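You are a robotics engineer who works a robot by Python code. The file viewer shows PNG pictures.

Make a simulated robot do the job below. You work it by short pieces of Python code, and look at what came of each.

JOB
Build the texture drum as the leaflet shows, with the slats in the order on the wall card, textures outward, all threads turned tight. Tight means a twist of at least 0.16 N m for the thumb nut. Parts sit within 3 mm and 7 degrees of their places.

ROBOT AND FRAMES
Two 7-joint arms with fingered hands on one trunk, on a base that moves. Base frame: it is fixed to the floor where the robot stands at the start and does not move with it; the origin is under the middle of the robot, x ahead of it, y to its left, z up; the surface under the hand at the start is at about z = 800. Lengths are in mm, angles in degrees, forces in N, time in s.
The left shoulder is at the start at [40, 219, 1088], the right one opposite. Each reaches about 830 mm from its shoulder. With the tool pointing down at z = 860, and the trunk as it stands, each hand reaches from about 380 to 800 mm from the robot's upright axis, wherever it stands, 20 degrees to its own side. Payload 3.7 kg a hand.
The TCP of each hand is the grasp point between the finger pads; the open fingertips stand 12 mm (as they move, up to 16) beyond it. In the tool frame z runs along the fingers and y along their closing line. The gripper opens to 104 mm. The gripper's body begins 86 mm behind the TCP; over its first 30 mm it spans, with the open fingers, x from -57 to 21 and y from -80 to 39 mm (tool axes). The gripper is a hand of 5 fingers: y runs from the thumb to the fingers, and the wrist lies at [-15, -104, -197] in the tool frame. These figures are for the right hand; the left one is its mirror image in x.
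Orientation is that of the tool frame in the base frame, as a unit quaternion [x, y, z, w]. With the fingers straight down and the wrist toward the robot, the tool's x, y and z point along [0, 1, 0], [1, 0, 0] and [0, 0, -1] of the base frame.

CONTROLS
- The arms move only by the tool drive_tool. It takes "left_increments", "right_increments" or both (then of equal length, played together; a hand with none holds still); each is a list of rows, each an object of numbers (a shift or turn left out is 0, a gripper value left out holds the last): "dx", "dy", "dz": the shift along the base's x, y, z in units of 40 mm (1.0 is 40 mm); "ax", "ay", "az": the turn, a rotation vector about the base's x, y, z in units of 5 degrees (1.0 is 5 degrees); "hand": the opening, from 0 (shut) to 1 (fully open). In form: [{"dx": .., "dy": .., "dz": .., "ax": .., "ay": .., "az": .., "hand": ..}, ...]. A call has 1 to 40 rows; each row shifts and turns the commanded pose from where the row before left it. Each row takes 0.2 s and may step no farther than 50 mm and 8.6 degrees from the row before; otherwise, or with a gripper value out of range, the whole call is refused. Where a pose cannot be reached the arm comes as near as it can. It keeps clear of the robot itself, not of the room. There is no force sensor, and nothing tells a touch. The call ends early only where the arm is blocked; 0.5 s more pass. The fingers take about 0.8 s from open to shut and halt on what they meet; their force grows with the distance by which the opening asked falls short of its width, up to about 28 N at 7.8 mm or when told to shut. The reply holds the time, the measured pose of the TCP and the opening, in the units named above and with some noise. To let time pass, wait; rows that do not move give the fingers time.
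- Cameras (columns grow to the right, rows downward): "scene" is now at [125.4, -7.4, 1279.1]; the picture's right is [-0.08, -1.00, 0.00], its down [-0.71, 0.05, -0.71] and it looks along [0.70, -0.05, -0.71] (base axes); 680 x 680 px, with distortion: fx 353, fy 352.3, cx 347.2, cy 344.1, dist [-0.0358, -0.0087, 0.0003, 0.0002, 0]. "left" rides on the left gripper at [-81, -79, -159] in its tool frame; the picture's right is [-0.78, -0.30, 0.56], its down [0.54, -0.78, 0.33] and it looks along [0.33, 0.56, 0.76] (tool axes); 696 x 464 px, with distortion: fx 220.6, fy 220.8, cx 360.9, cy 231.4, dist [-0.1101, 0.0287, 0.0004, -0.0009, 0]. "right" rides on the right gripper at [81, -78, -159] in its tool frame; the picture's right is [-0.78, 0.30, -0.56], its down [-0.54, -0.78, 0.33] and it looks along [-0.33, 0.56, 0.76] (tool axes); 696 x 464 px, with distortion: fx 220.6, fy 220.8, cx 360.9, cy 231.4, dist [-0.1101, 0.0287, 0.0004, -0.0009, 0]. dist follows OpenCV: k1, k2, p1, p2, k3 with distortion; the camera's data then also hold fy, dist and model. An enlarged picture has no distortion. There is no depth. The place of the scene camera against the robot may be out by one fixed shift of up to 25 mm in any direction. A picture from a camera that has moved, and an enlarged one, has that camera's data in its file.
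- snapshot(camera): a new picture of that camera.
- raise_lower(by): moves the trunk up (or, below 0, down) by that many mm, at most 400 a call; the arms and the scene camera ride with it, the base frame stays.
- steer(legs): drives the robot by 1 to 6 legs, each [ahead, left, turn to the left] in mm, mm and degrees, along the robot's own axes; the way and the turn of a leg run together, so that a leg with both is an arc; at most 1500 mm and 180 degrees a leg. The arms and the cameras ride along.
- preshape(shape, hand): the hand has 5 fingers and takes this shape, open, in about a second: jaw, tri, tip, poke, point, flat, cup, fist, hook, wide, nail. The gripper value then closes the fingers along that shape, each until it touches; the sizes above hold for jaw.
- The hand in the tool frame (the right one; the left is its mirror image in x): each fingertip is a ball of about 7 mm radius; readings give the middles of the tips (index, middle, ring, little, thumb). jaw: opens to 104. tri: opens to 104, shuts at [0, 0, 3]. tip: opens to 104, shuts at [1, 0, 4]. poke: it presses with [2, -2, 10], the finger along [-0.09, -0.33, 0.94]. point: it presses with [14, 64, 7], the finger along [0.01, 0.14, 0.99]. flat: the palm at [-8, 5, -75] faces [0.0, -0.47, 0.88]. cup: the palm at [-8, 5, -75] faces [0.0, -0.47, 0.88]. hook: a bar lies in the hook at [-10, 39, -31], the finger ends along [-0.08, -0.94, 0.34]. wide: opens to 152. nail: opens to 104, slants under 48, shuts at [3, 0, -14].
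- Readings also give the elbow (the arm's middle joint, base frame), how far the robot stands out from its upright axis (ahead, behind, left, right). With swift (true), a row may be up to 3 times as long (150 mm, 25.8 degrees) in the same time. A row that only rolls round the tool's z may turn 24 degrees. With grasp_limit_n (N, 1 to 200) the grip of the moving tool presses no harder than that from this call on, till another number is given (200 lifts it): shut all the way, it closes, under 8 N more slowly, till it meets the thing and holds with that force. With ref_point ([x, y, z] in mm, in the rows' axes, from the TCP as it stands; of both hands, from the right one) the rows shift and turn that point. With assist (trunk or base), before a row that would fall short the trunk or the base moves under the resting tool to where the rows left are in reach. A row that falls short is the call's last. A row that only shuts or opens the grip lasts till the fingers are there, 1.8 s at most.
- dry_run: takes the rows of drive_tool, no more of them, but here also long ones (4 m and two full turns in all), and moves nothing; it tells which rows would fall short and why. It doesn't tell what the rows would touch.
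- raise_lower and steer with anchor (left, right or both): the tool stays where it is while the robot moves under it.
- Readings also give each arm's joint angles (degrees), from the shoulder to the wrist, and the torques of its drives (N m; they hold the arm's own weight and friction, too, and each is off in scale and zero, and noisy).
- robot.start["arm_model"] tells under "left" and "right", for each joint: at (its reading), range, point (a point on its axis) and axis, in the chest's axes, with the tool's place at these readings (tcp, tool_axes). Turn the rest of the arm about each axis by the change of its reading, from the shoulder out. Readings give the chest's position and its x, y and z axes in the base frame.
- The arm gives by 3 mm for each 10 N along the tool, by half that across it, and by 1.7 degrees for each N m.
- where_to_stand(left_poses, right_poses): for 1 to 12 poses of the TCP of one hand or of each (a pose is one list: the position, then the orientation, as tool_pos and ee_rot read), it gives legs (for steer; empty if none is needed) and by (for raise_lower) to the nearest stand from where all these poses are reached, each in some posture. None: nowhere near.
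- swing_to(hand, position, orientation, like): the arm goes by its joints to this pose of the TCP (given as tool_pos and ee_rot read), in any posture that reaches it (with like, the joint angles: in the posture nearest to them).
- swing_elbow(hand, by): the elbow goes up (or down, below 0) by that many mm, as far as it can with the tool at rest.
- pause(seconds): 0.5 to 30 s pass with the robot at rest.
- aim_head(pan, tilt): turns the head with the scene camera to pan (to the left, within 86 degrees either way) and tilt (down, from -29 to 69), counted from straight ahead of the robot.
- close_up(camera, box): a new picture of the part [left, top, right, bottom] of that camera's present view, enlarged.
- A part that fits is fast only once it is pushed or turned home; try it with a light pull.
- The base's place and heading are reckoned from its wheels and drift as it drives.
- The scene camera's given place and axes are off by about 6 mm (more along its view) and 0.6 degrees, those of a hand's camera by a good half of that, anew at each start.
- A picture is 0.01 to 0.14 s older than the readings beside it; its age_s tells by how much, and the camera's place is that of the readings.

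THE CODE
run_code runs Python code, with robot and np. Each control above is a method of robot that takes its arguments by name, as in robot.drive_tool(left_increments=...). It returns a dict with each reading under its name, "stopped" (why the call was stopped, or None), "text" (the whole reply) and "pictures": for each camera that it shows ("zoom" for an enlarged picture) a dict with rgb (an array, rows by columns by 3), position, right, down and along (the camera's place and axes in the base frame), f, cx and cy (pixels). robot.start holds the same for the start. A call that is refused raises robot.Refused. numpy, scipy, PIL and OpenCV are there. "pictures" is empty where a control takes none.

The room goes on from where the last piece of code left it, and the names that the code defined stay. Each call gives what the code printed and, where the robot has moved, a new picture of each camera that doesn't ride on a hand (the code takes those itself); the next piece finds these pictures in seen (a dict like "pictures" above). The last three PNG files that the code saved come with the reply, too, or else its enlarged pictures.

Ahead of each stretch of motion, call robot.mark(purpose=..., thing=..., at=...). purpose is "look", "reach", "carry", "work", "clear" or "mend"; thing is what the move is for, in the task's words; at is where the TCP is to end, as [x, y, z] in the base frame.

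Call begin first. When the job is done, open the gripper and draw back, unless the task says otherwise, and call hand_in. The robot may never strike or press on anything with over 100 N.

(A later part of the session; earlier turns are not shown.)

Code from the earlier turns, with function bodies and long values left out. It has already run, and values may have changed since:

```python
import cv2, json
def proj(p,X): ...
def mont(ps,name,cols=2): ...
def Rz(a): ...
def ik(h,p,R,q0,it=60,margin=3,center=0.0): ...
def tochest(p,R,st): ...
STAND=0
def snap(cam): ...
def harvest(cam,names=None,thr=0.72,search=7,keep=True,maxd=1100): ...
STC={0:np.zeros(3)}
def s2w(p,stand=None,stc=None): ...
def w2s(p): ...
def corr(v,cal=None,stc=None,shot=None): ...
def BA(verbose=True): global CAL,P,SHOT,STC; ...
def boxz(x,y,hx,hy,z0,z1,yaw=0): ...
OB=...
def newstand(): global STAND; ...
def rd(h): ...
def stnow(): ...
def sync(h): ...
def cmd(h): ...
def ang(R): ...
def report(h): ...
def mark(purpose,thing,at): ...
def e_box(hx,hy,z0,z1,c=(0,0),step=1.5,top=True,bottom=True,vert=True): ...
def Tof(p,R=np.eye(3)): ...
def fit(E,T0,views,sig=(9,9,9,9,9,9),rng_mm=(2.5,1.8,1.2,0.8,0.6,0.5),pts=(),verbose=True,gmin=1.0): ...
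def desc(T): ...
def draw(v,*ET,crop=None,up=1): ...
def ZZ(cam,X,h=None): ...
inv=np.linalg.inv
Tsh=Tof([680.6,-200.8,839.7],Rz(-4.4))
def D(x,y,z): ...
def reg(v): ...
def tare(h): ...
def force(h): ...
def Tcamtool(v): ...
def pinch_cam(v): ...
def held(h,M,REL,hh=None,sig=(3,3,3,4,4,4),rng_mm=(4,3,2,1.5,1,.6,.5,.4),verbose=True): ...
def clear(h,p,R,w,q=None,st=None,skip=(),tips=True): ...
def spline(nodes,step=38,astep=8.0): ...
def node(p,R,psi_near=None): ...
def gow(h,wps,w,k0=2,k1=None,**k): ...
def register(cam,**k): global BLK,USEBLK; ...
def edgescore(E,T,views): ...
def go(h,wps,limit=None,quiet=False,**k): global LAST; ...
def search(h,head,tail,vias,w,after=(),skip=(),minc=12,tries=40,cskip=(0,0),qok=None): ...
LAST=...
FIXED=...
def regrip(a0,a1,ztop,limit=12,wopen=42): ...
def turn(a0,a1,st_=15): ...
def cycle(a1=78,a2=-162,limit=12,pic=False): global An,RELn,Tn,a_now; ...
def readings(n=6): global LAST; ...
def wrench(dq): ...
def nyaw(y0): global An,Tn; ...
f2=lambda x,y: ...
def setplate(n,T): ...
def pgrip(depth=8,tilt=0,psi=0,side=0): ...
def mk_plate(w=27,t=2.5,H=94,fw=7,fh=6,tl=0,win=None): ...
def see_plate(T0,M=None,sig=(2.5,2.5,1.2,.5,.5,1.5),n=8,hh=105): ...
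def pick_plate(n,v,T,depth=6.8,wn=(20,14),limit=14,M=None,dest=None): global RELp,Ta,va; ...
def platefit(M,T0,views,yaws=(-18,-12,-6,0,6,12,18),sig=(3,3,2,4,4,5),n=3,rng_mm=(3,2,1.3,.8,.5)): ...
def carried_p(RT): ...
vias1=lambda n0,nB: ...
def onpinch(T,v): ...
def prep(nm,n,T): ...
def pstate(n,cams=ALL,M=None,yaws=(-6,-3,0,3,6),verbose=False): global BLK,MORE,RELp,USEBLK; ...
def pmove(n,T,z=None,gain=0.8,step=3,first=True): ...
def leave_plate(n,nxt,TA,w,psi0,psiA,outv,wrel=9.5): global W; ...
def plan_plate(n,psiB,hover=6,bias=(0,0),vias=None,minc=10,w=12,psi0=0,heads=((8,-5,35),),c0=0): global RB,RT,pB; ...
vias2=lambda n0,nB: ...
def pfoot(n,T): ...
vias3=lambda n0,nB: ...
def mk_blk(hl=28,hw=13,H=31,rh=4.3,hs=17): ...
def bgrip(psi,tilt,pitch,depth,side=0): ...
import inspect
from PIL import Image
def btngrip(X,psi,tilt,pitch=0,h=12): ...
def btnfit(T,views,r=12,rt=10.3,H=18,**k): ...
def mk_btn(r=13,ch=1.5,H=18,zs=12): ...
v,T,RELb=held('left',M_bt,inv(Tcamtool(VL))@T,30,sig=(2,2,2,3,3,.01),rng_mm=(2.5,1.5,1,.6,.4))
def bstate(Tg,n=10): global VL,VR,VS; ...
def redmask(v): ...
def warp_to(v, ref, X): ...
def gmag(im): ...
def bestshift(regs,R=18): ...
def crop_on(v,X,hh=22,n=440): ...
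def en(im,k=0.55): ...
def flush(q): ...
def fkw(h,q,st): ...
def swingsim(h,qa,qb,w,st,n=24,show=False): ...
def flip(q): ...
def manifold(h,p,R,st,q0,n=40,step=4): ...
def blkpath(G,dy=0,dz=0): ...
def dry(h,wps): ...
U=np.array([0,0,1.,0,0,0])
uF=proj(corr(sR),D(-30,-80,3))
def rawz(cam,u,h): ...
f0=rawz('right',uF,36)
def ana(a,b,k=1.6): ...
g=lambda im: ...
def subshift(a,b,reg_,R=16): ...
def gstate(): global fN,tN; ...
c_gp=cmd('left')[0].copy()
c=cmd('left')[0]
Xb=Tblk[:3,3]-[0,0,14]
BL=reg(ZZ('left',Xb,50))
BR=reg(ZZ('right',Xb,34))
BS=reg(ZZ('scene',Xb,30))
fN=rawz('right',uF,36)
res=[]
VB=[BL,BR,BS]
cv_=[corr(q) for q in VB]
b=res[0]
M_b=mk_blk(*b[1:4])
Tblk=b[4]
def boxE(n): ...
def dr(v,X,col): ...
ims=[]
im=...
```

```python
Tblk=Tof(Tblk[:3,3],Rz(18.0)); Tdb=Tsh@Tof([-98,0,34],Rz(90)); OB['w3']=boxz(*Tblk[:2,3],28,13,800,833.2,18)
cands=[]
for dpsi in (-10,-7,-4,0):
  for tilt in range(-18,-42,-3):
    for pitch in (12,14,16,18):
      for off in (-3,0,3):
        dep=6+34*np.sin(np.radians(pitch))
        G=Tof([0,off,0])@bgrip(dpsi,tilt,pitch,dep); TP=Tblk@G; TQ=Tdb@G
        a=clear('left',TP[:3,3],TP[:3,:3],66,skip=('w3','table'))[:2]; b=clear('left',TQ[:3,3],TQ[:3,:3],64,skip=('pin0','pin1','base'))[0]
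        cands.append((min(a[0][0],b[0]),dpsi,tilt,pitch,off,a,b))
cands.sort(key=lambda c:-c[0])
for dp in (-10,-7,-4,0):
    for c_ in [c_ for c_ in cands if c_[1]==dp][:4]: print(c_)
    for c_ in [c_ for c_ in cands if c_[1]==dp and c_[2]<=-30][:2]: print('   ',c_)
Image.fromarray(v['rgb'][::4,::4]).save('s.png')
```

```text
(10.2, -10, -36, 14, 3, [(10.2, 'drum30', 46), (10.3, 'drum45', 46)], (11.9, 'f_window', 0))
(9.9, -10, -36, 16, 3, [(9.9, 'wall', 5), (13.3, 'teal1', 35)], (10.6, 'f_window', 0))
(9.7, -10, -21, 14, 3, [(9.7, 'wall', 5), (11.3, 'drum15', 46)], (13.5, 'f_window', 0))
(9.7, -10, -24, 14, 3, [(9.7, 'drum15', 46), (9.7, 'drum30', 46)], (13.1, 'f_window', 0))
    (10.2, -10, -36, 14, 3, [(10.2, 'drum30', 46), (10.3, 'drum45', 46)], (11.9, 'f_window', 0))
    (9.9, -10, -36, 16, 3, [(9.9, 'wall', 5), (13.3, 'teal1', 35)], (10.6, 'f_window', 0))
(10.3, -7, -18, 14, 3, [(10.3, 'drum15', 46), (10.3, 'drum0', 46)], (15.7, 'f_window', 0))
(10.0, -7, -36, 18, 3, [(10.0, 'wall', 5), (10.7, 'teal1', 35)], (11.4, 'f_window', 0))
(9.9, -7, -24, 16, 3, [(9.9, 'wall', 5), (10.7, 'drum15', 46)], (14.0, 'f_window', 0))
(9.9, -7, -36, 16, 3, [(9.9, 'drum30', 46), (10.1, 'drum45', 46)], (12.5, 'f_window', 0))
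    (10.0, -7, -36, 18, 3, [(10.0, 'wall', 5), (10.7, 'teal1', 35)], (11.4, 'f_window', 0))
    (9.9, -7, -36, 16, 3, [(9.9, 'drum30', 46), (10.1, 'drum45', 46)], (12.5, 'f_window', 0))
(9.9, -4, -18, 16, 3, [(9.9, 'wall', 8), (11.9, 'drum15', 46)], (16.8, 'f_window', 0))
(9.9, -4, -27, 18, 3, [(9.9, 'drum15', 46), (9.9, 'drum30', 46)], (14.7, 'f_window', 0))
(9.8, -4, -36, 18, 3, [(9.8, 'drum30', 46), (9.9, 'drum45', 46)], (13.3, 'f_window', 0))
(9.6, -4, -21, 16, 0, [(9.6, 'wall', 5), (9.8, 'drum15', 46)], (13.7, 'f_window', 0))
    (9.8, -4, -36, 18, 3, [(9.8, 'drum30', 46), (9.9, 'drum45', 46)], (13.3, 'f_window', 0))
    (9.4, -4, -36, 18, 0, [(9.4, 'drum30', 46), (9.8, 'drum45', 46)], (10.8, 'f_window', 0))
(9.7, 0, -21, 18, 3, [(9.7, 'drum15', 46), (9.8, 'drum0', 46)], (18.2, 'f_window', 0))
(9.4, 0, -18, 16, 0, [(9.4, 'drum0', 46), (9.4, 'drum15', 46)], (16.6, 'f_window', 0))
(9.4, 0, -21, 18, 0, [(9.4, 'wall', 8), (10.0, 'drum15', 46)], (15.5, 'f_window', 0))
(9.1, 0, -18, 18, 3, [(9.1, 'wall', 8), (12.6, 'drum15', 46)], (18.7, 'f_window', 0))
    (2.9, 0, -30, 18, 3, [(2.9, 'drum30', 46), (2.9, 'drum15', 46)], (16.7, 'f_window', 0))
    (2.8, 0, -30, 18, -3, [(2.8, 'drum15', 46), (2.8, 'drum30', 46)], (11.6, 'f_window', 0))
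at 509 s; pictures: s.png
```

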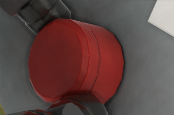

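```python
def blkpath2(G,G2,dy=0):
    TP=Tblk@G; TQ=Tdb@G2; s=np.array([0,dy,0]); c,Rc=cmd('left')
    nP=node(TP[:3,3],TP[:3,:3],10); nQ=node(TQ[:3,3],TQ[:3,:3],75); n0=node(c,Rc,-4)
    S=np.r_[s,0,0,0]; U=np.array([0,0,1,0,0,0])
    a=spline([n0,n0+S],step=90,astep=20) if dy else []
    a+=spline([n0+S,nP+S+190*U,nP+S],step=70,astep=12)
    b=spline([nP+S,nP+S+210*U,nQ+S+[20,0,180,-15,0,0],nQ+S+[0,0,90,0,0,0],nQ+S],step=40,astep=8)
    return a+b
GB=Tof([0,3,0])@bgrip(-7,-25,16,15.4)
for dy in (120,150,180,210):
    for gr in ((-7,-25,16),(0,-25,16),(0,-20,16),(4,-20,16)):
        G2=Tof([0,3,0])@bgrip(*gr,15.4); w_=blkpath2(GB,G2,dy); print(dy,gr,len(w_),dry('left',w_)[0][:120])
pr,Rr=cmd('right')
for dy in (120,150,180,210): print(dy,dry('right',[dict(p=pr+[0,dy*k/4,0],R=Rr) for k in range(1,5)]))
print(LAST['text'][-900:])
Image.fromarray(v['rgb'][::4,::4]).save('s.png')
```

```text
120 (-7, -25, 16) 23 every row is in reach
120 (0, -25, 16) 24 every row is in reach
120 (0, -20, 16) 24 every row is in reach
120 (4, -20, 16) 25 left hand would fall short: row 22, 23 (row 22: joint 6, 7 at its end (1 is at the shoulder); short by 9.0 mm and 2.0 de
150 (-7, -25, 16) 23 every row is in reach
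150 (0, -25, 16) 24 every row is in reach
150 (0, -20, 16) 24 every row is in reach
150 (4, -20, 16) 25 every row is in reach
180 (-7, -25, 16) 23 every row is in reach
180 (0, -25, 16) 24 every row is in reach
180 (0, -20, 16) 24 every row is in reach
180 (4, -20, 16) 25 every row is in reach
210 (-7, -25, 16) 24 every row is in reach
210 (0, -25, 16) 25 every row is in reach
210 (0, -20, 16) 25 every row is in reach
210 (4, -20, 16) 26 every row is in reach
120 ['every row is in reach']
150 ['every row is in reach']
180 ['every row is in reach']
210 ['every row is in reach']
89.1, 2.5, -94.8, 88.5, 53.9, -88.2, 81.7]
left_joint torques: [14.43, -0.48, 6.97, -1.03, -0.5, 0.21, -0.03]
left_elbow: [539.1, 1.0, 1229.6]
right_tool_pos: [496.7, -433.5, 919.8]
right_ee_rot: [0.351, 0.911, 0.078, -0.203]
right_width: 47.7
right_shape: nail
right_fingertips: [[1.8, 31.3, -14.5], [-9.1, -4.0, -47.2], [-25.3, -7.0, -56.5], [-36.4, -8.7, -61.9], [1.7, -31.1, -13.6]]
right_joint angles: [58.2, 81.3, -85.3, 119.4, 112.0, -38.9, -23.2]
right_joint torques: [7.47, 4.57, 4.66, 3.24, 0.5, 0.29, 0.11]
right_elbow: [277.4, -738.1, 1199.8]
left joints allow a turn about the tool's z of: [130.0, -70.0]
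trunk travel left (down, up): [-474.0, -3.0]
robot x, y, heading: [181.9, -210.1, -0.1]
stands out: [554.0, 285.0, 276.0, 599.0]
chest position: [184.1, -211.7, 1236.4]
chest axes: [[1.0, -0.0018, -0.0022], [0.0018, 1.0, 0.0021], [0.0022, -0.0021, 1.0]]
head pan, tilt: [-0.1, 59.9]
at 509 s; pictures: scene, s.png
```

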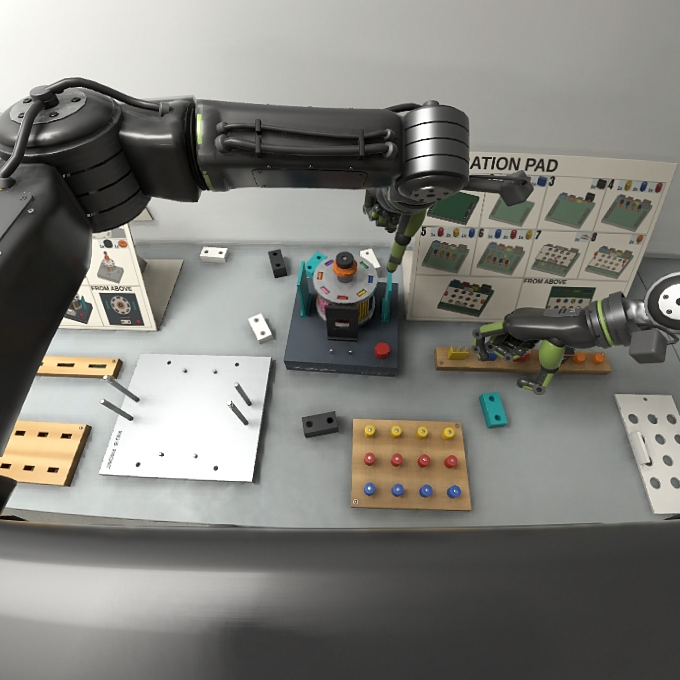

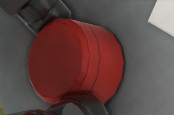

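```python
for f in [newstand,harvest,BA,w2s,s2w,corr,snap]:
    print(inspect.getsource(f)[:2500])
print(STAND,STC)
Image.fromarray(v['rgb'][::4,::4]).save('s.png')
```

```text
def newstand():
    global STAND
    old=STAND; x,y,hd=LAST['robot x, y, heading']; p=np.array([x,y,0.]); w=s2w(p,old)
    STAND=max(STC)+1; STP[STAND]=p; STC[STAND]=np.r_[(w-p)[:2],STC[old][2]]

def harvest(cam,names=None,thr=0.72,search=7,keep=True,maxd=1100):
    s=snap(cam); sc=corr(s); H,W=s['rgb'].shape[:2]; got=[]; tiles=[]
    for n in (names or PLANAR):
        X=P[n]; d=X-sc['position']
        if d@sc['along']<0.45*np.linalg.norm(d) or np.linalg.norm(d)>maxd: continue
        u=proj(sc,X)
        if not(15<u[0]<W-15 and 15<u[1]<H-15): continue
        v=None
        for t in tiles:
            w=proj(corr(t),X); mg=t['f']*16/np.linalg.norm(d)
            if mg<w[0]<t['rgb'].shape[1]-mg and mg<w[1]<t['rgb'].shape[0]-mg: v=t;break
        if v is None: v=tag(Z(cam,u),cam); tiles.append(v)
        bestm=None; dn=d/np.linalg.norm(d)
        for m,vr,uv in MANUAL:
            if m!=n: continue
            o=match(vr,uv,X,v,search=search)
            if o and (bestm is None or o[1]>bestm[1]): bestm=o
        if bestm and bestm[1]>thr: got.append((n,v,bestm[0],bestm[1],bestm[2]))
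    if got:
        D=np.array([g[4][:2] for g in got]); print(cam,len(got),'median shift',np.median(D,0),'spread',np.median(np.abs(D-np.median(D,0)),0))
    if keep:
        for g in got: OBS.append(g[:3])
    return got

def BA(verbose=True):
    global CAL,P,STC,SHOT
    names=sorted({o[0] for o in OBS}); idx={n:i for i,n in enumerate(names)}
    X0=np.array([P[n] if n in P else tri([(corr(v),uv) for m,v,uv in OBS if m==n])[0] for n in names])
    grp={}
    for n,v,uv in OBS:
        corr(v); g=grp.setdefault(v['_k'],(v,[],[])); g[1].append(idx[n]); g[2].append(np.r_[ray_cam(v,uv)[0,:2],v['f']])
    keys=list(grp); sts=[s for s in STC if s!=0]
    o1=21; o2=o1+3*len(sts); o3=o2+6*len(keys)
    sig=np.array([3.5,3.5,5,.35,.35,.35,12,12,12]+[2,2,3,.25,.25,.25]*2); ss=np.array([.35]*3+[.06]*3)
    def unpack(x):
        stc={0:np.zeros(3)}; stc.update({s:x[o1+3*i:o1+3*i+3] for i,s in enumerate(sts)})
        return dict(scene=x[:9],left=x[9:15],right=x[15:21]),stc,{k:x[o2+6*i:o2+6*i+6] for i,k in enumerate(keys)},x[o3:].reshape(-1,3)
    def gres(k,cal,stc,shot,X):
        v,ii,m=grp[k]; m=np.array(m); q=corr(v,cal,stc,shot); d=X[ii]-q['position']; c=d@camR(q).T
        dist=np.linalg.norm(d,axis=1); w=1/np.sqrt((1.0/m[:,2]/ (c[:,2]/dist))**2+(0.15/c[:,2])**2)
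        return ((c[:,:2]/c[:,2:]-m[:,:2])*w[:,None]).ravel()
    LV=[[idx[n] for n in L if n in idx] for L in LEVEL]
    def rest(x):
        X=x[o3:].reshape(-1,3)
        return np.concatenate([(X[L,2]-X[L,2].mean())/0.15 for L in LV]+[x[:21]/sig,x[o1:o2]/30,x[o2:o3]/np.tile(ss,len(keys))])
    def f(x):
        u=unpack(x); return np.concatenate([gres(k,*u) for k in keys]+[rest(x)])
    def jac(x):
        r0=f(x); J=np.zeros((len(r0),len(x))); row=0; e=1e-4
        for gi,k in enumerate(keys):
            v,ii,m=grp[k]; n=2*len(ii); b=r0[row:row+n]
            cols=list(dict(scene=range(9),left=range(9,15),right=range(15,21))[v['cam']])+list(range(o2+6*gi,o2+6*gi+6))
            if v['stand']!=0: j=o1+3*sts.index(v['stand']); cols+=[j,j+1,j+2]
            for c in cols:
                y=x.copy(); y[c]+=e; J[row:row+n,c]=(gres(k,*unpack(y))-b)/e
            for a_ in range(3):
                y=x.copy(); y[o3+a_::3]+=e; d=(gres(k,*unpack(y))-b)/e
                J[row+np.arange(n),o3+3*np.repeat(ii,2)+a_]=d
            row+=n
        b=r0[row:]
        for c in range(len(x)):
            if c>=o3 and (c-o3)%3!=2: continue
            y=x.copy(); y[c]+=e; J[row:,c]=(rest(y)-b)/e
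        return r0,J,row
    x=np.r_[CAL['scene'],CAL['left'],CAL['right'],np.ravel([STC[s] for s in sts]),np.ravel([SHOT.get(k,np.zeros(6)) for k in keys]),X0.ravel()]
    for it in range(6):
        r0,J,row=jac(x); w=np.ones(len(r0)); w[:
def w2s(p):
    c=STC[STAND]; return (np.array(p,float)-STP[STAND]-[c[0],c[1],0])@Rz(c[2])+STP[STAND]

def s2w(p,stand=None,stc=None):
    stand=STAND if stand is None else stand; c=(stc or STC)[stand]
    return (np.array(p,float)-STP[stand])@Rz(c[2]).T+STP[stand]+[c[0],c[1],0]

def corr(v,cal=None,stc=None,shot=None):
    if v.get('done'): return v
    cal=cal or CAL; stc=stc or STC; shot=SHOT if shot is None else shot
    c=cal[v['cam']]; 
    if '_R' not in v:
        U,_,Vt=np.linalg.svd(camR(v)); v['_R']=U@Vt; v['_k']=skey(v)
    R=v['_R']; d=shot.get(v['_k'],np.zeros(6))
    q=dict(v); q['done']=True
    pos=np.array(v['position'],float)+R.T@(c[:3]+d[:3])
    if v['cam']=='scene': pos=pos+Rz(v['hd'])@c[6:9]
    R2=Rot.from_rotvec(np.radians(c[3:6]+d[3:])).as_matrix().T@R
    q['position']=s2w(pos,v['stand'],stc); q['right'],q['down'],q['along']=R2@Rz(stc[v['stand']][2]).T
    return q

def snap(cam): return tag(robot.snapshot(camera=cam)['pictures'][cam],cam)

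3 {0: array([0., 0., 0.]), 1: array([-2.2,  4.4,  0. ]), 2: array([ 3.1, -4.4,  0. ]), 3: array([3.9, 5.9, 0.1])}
at 509 s; pictures: s.png
```

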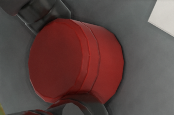

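```python
TP=Tblk@GB
mark('reach','white block',TP[:3,3])
pl0,pr0=rd('left')[0],rd('right')[0]
LAST=robot.steer(legs=[[0.,-150.,0.]],anchor='both'); print(LAST['stopped'],LAST['robot x, y, heading'],LAST['text'].split('\n')[0])
newstand(); sync('left'); sync('right'); report('left'); report('right')
got=harvest('scene',search=18); got=harvest('right',search=18); BA(); print(STC[STAND])
for cam in ('left','right','scene'): register(cam)
mont([draw(reg(ZZ(c_,D(-20,-20,40),h_)),(FIXED,Tsh),(M_b,Tblk))[:460] for c_,h_ in (('left',120),('right',100))]+[draw(reg(ZZ('scene',D(0,-20,40),75)),(FIXED,Tsh),(M_b,Tblk))],'s.png')
```

```text
None [183.7, -358.4, 0.2] t: 512.9
left at [ 682.5 -271.5 1002.4] psi,tilt,pitch [-3.5  8.4  2.5] off cmd [0. 0. 0.] [0. 0. 0.] w 69.6 tips [0.1, 42.0, 4.0] [-1.0, -41.9, 2.8] q [90.3, 29.0, -96.4, 109.0, 52.6, -83.9, 77.4] z 1236.7
right at [ 501.2 -425.7  918.6] psi,tilt,pitch [48.1 25.1 -0. ] off cmd [0. 0. 0.] [0. 0. 0.] w 47.7 tips [1.8, 31.3, -14.5] [1.7, -31.1, -13.6] q [61.4, 58.7, -88.7, 126.7, 72.0, -37.4, 26.1] z 1236.7
scene 16 median shift [ 0.2 -2.2] spread [0.1 0.1]
right 8 median shift [ 1.  -1.3] spread [0.5 0.2]
BA rms 0.57 shot rms [0.2 0.2 0.2 0.  0.  0. ] tip [ 679.8 -200.7  975.1] sd [0.7 0.6 0.9]
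{'scene': array([  4.1,   2.6,  -1.3,   0.1,  -0.2,   0. ,  -4.2,   3.5, -13.2]), 'left': array([ 2.9, -2.1, -1.2,  0.2, -0.2,  0.1]), 'right': array([ 2.6, -2.3, -4.2,  0. ,  0.3,  0.1])} [4.  8.4 0.2] sd [0.6 0.6 0.7 0.  0.1 0.  0.4 0.6 0.6 0.  0.  0. ]
[4.  8.4 0.2]
reg left 6 shift at target [ 0.9 -0.9 -1.1] rot [-0.  -0.1  0. ]
reg right 6 shift at target [-0.4 -0.6 -0.2] rot [-0.1  0.1 -0. ]
reg scene 5 shift at target [-0.1  0.  -0.3] rot [-0.   0.1  0. ]
at 513 s; pictures: scene, s.png
```

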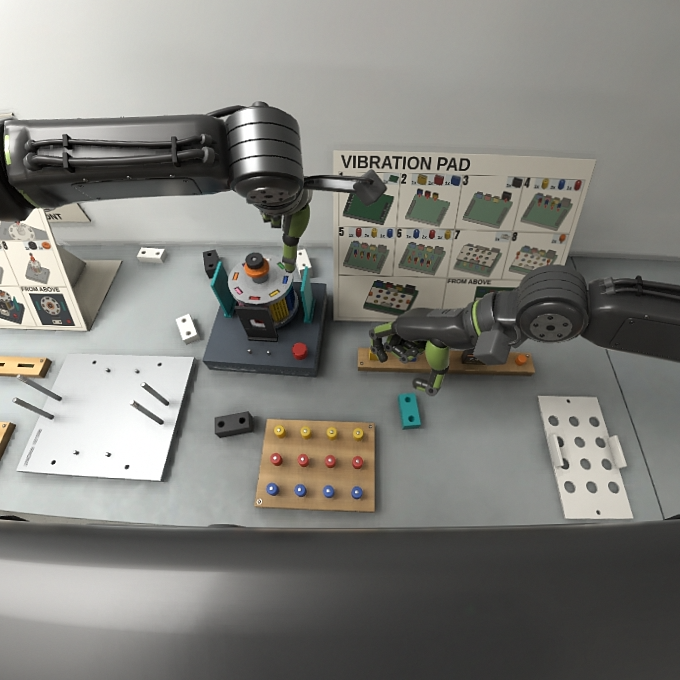

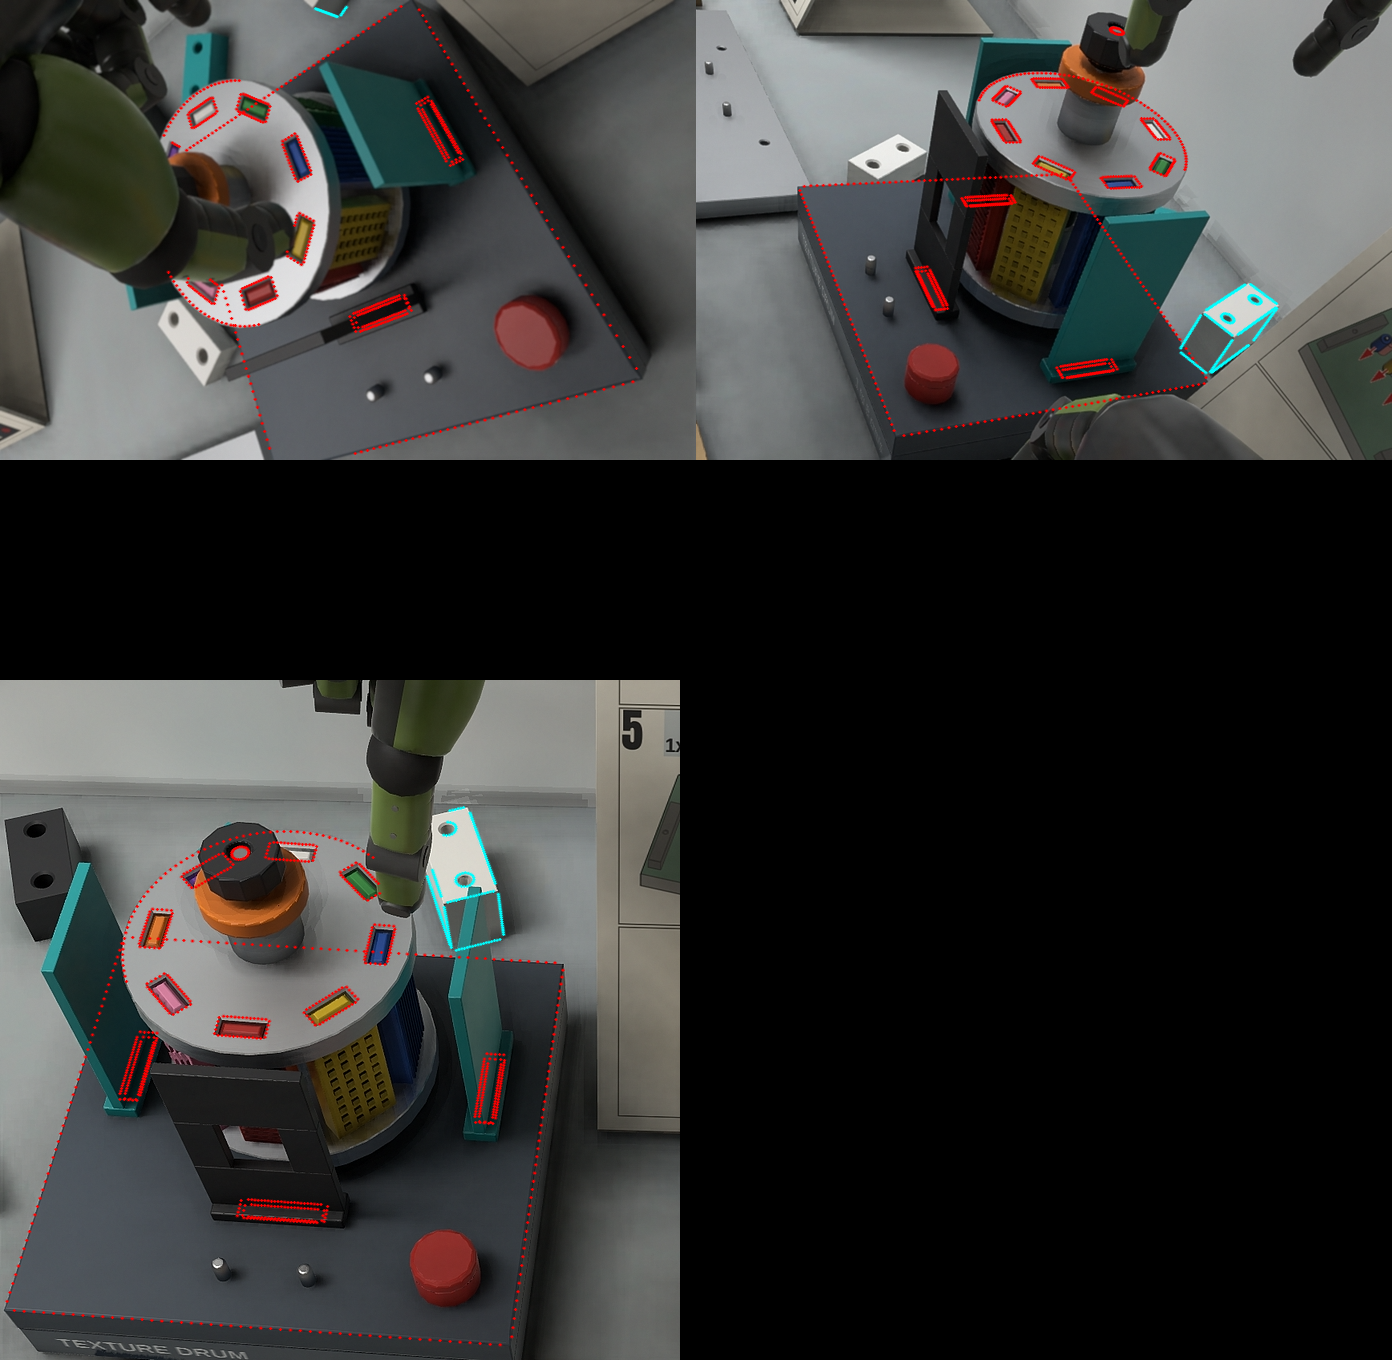

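```python
A=np.array(FIXED); slot=(A[:,2]<1)&(np.abs(A[:,1])<90)&(A[:,0]>-110)&(A[:,0]<60); print(slot.sum()); FIXED=[e for e,s_ in zip(FIXED,slot) if not s_]
c,Rc=cmd('left'); n0=node(c,Rc,-4); nP=node(TP[:3,3],TP[:3,:3],10); print(n0,nP)
vias=[[np.array([x,y,z,5,t,p_])] for x in (760,790) for y in (-265,-255) for z in (1000,1020) for t in (-12,-20,-25) for p_ in (10,16)]
tail=[nP+[-6,0,130,0,0,0],nP+[-3,0,80,0,0,0],nP+45*U]
W=search('left',[n0],tail,vias,66,after=[dict(p=TP[:3,3]),dict(p=TP[:3,3]+[0,0,180])],cskip=(0,0),minc=9,skip=('w3','table'))
q=np.array(LAST['left_joint angles']); st=stnow()
for wp in W+[dict(p=TP[:3,3]+[0,0,z],R=TP[:3,:3]) for z in (30,15,0)]:
    pc,R_=tochest(wp['p'],wp['R'],st); q,e,el=ik('left',pc,R_,q,15,margin=0)
    print(wp['p'].round(),ang(wp['R']).round(),q.round(),clear('left',wp['p'],wp['R'],66,q,st,skip=('table','w3'))[:2])
Image.fromarray(v['rgb'][::4,::4]).save('s.png')
```

```text
312
[ 682.2 -268.8 1002.4   -3.8    8.4    2.6] [ 814.3 -247.5  821.    11.   -25.    16. ]
path 7 rows via [[760, -255, 1000, 5, -12, 10]] clear (10.0, 'wall', 5, 6) tried 1 q [ 68.  25. -84.  58.  78. -44.  48.]
[ 709. -264. 1002.] [-1.  1.  5.] [ 88.  31. -94. 102.  57. -77.  74.] [(41.1, 'vibback', 2), (48.4, 'nut', 1)]
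[ 735. -259. 1000.] [ 1. -6.  8.] [ 86.  32. -91.  95.  61. -71.  71.] [(44.5, 'nut', 1), (48.4, 'vibback', 2)]
[ 761. -255.  992.] [  3. -13.  10.] [ 84.  32. -88.  87.  66. -65.  67.] [(46.3, 'nut', 1), (50.6, 'ow', 1)]
[ 787. -251.  973.] [  4. -20.  13.] [ 80.  32. -86.  78.  72. -59.  62.] [(37.5, 'wall', 5), (50.7, 'drum150', 1)]
[ 807. -248.  941.] [  4. -25.  14.] [ 75.  30. -84.  69.  77. -52.  55.] [(17.5, 'wall', 5), (42.8, 'drum150', 1)]
[ 811. -248.  904.] [  4. -26.  14.] [ 72.  28. -84.  64.  77. -48.  52.] [(13.1, 'wall', 5), (37.0, 'drum165', 9)]
[ 814. -248.  866.] [  4. -26.  14.] [ 68.  25. -84.  58.  78. -44.  48.] [(10.0, 'wall', 5), (35.6, 'nut', 62)]
[ 814. -248.  851.] [  4. -26.  14.] [ 67.  24. -84.  56.  78. -43.  46.] [(10.0, 'wall', 5), (26.2, 'base', 1)]
[ 814. -248.  836.] [  4. -26.  14.] [ 66.  23. -84.  53.  79. -42.  44.] [(10.0, 'wall', 5), (16.2, 'drum30', 62)]
[ 814. -248.  821.] [  4. -26.  14.] [ 64.  21. -84.  50.  79. -40.  42.] [(5.5, 'drum30', 62), (5.5, 'drum15', 62)]
at 513 s; pictures: scene, s.png
```

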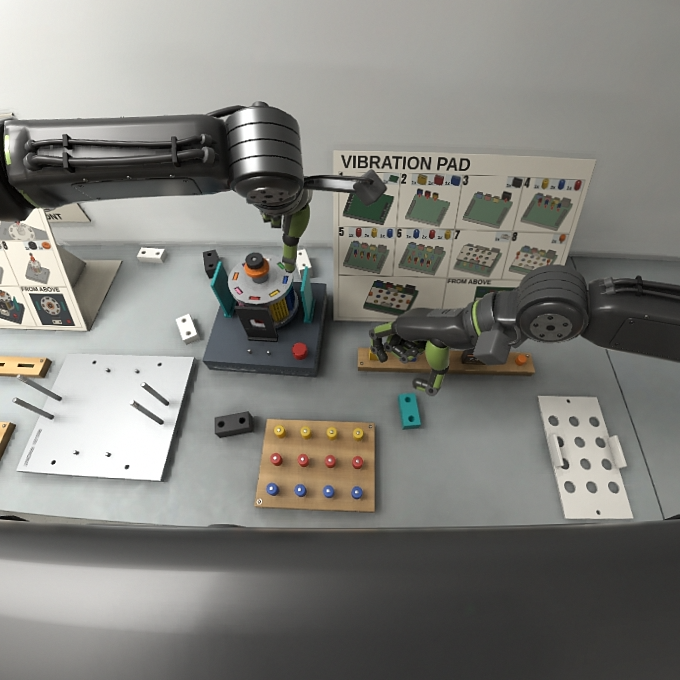

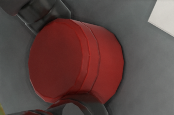

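```python
W=search('left',[n0],[nP+[-8,0,130,0,0,0],nP+[-5,0,80,0,0,0],nP+[-3,0,45,0,0,0]],[[np.array([760,-255,1000,5,-12,10])]],66,after=[dict(p=TP[:3,3])],minc=9,skip=('w3','table'))
gow('left',W,66,k0=1,k1=4,limit=200)
for cam in ('left','right','scene'): register(cam)
BL=reg(ZZ('left',Xb+[0,0,15],70)); BR=reg(ZZ('right',Xb+[-30,10,60],75)); BS=reg(ZZ('scene',Xb+[-30,10,60],55))
Tb1=fit(M_b,Tblk,[BL],sig=(3,3,1,.3,.3,2),rng_mm=(3,2,1.3,.8,.5))
print('pinch',pinch_cam(BL),'in block',(inv(Tb1)@np.r_[pinch_cam(BL),1])[:3],'want',(GB@[0,0,3.8,1])[:3])
mont([draw(BL,(M_b,Tb1)),draw(BR,(M_b,Tblk)),draw(BS,(M_b,Tblk))],'s.png')
```

```text
path 7 rows via [[760, -255, 1000, 5, -12, 10]] clear (13.0, 'wall', 5, 6) tried 1 q [ 68.  25. -85.  59.  77. -44.  49.]
left at [ 810.4 -248.6  868. ] psi,tilt,pitch [  4.2 -26.   14.6] off cmd [-0.9 -1.1  2. ] [-0.2  0.1  0.2] w 67.5 tips [-0.1, 40.5, 4.5] [-0.2, -40.0, 3.6] q [67.8, 26.9, -82.9, 61.9, 74.9, -45.6, 50.8] z 1236.7
reg left 3 shift at target [ 1.3 -1.2  0.7] rot [-0.1 -0.1 -0.5]
reg right 6 shift at target [-0.5 -0.4 -0.8] rot [-0.1  0.1  0. ]
reg scene 5 shift at target [ 0.4 -0.  -0.6] rot [-0.1  0.   0. ]
fit p [ 814.6 -253.5  835.2] yaw 17.2 lean x 0.2 y 0.1 sd [0.1 0.  0.3 0.2 0.2 0.1] [(197, 0.05)]
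pinch [ 809.3 -251.   866. ] in block [-4.4  4.  30.8] want [  0.    3.  -15.4]
at 515 s; pictures: scene, s.png
```

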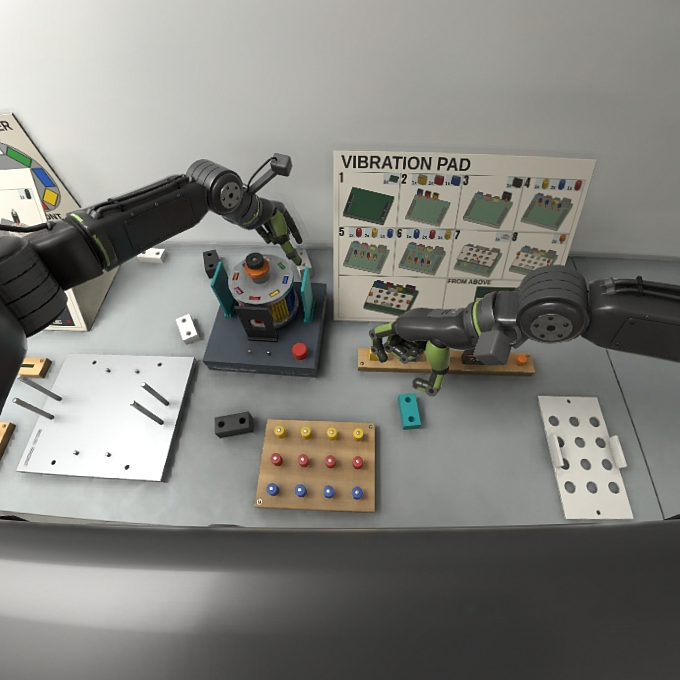

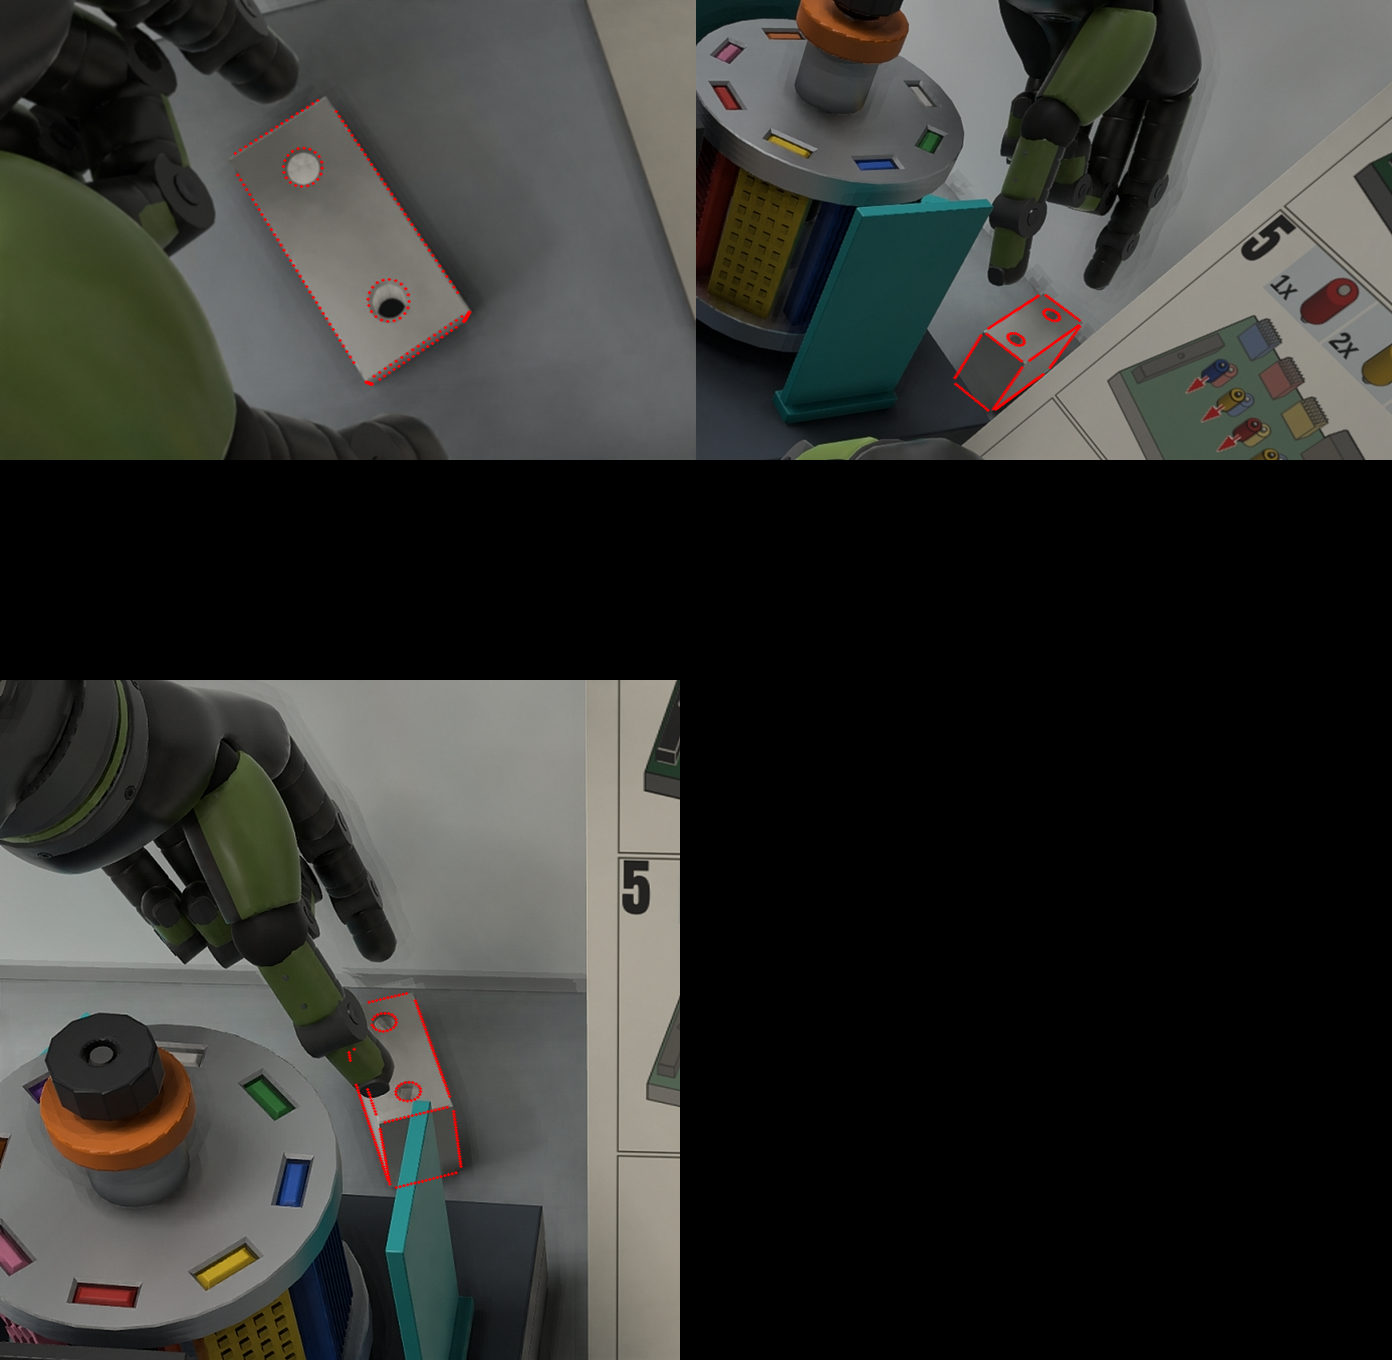

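```python
want=np.array([0.8,2.5,-14.6]); d=Tb1[:3,:3]@(want-(inv(Tb1)@np.r_[pinch_cam(BL),1])[:3]); print(d)
c=cmd('left')[0]; tare('left')
go('left',[dict(p=c+[d[0]*.9,d[1]*.9,-14],n=1),dict(p=c+[d[0]*.9,d[1]*.9,d[2]+8],w=64,n=2)]); print('F',force('left'))
for cam in ('left','right','scene'): register(cam)
BL=reg(ZZ('left',Xb+[0,0,15],70)); BR=reg(ZZ('right',Xb+[-60,30,90],100)); BS=reg(ZZ('scene',Xb+[-60,30,90],60))
Tb1=fit(M_b,Tblk,[BL],sig=(3,3,2,.3,.3,2),rng_mm=(3,2,1.3,.8,.5))
print('pinch',pinch_cam(BL),'in block',(inv(Tb1)@np.r_[pinch_cam(BL),1])[:3])
mont([draw(BL,(M_b,Tb1)),draw(BR,(M_b,Tblk)),draw(BS,(M_b,Tblk)),reg(ZZ('right',Xb,36))],'s.png')
```

```text
[  5.3   0.  -45.4]
left at [ 815.  -247.9  828.5] psi,tilt,pitch [  4.2 -26.   14.6] off cmd [-1.  -0.4 -0.1] [-0.2  0.1  0.2] w 65.2 tips [-0.2, 38.7, 3.2] [-0.2, -39.3, 2.7] q [65.0, 22.9, -83.8, 53.2, 77.8, -41.2, 44.7] z 1236.5
F [-0.4  0.7  0.5]
reg left 2 shift at target [ 0.1 -1.   0.1] rot [-0.1 -0.   0.1]
reg right 6 shift at target [-0.6 -0.5 -0.7] rot [-0.1  0.2  0. ]
reg scene 5 shift at target [ 0.3 -0.1 -0.6] rot [-0.1  0.   0. ]
fit p [ 816.  -253.   834.5] yaw 16.7 lean x -0.1 y -0.0 sd [0.1 0.  0.3 0.3 0.3 0.1] [(136, 0.06)]
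pinch [ 815.9 -250.3  824.2] in block [  0.7   2.6 -10.3]
at 516 s; pictures: scene, s.png
```

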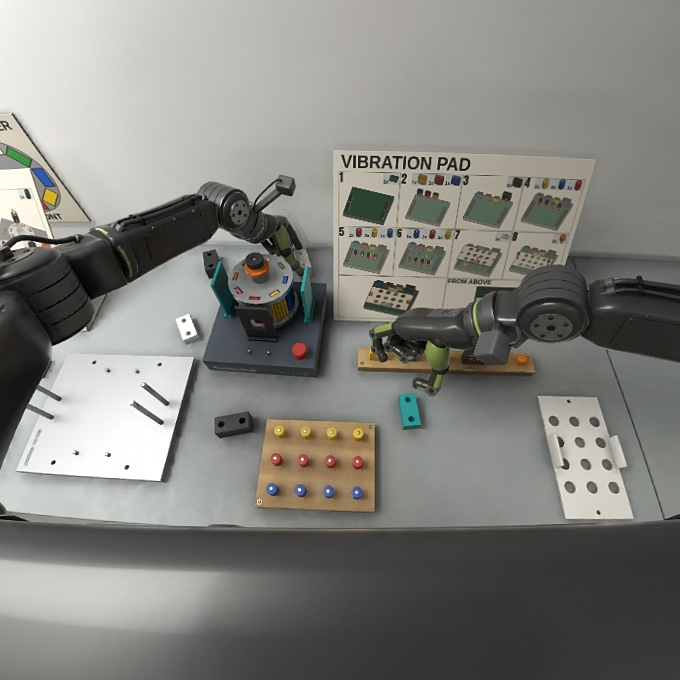

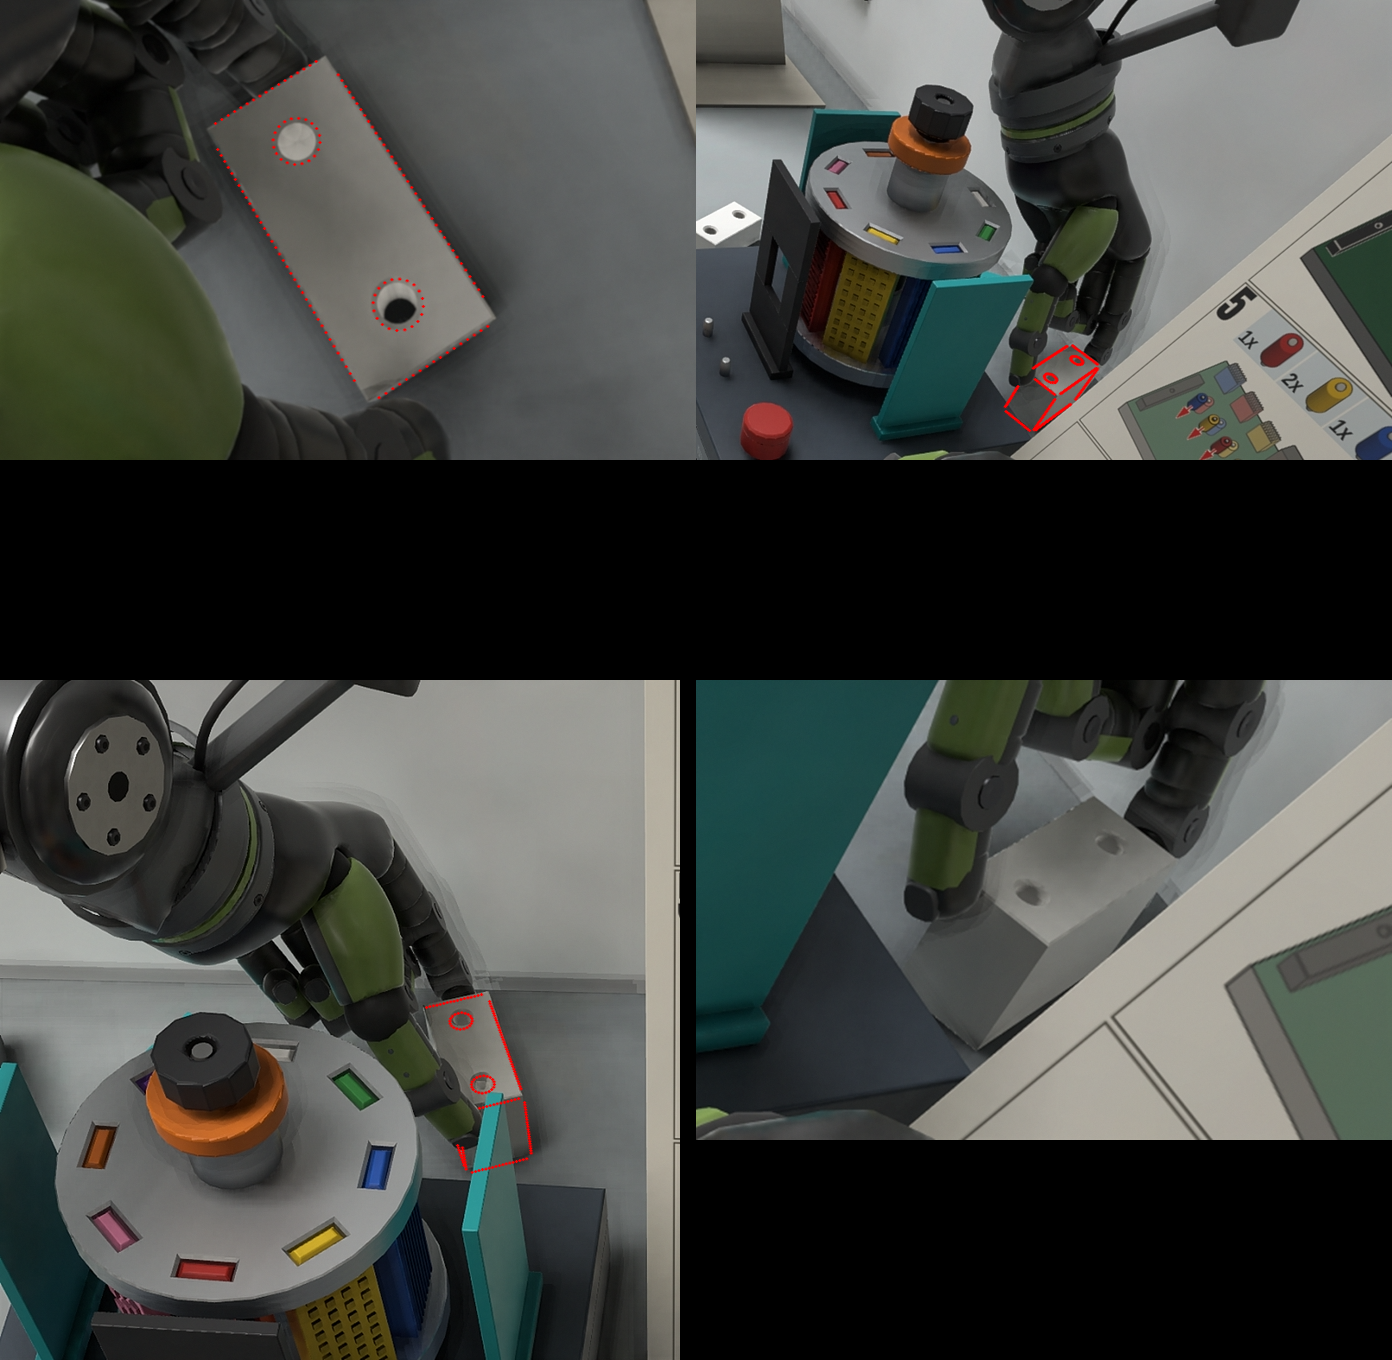

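```python
c=cmd('left')[0]; d=Tb1[:3,:3]@[0,-2,-5]
go('left',[dict(p=c+d,w=60,n=2)],quiet=True); F=force('left'); print('F',F)
register('left',verbose=False); BL=reg(ZZ('left',Xb+[0,0,15],70)); Tb1=fit(M_b,Tblk,[BL],sig=(3,3,2,.3,.3,2),rng_mm=(3,2,1.3,.8,.5))
e=(inv(Tb1)@np.r_[pinch_cam(BL),1])[:3]; print('in block',e)
if np.abs(F).max()<3 and abs(e[1])<3 and e[2]<-13:
    go('left',[dict(w=0,n=1)],limit=16); print('F',force('left'))
    v,Tb2,RELk=held('left',M_b,inv(Tcamtool(BL))@Tb1,70,sig=(3,3,2,2,2,4),rng_mm=(4,3,2,1.3,.8,.5))
    print('in block',(inv(Tb2)@np.r_[pinch_cam(v),1])[:3])
    mont([draw(v,(M_b,Tb2)),en(reg(ZZ('right',Xb,36))['rgb'],.7)],'s.png')
else: mont([draw(BL,(M_b,Tb1)),en(reg(ZZ('right',Xb,36))['rgb'],.7)],'s.png')
```

```text
F [-0.6  1.2  2. ]
fit p [ 817.4 -253.9  834.4] yaw 15.3 lean x -0.1 y -0.0 sd [0.1 0.  0.3 0.3 0.3 0.1] [(135, 0.06)]
in block [  0.4   2.5 -15.7]
left at [ 816.2 -249.9  823.3] psi,tilt,pitch [  4.4 -26.1  14.4] off cmd [-0.4 -0.5 -0.3] [-0.2 -0.1  0.3] w 52.1 tips [-1.0, 33.1, 3.8] [0.4, -33.5, 2.9] q [64.5, 22.0, -83.5, 51.6, 78.0, -40.7, 43.8] z 1236.4
F [0.1 0.7 0.7]
fit p [ 816.7 -252.3  834.6] yaw 12.4 lean x 2.3 y 0.6 sd [0.1 0.  0.3 0.4 0.3 0.1] [(158, 0.02)]
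in block [  0.1   1.9 -15.9]
at 518 s; pictures: scene, s.png
```

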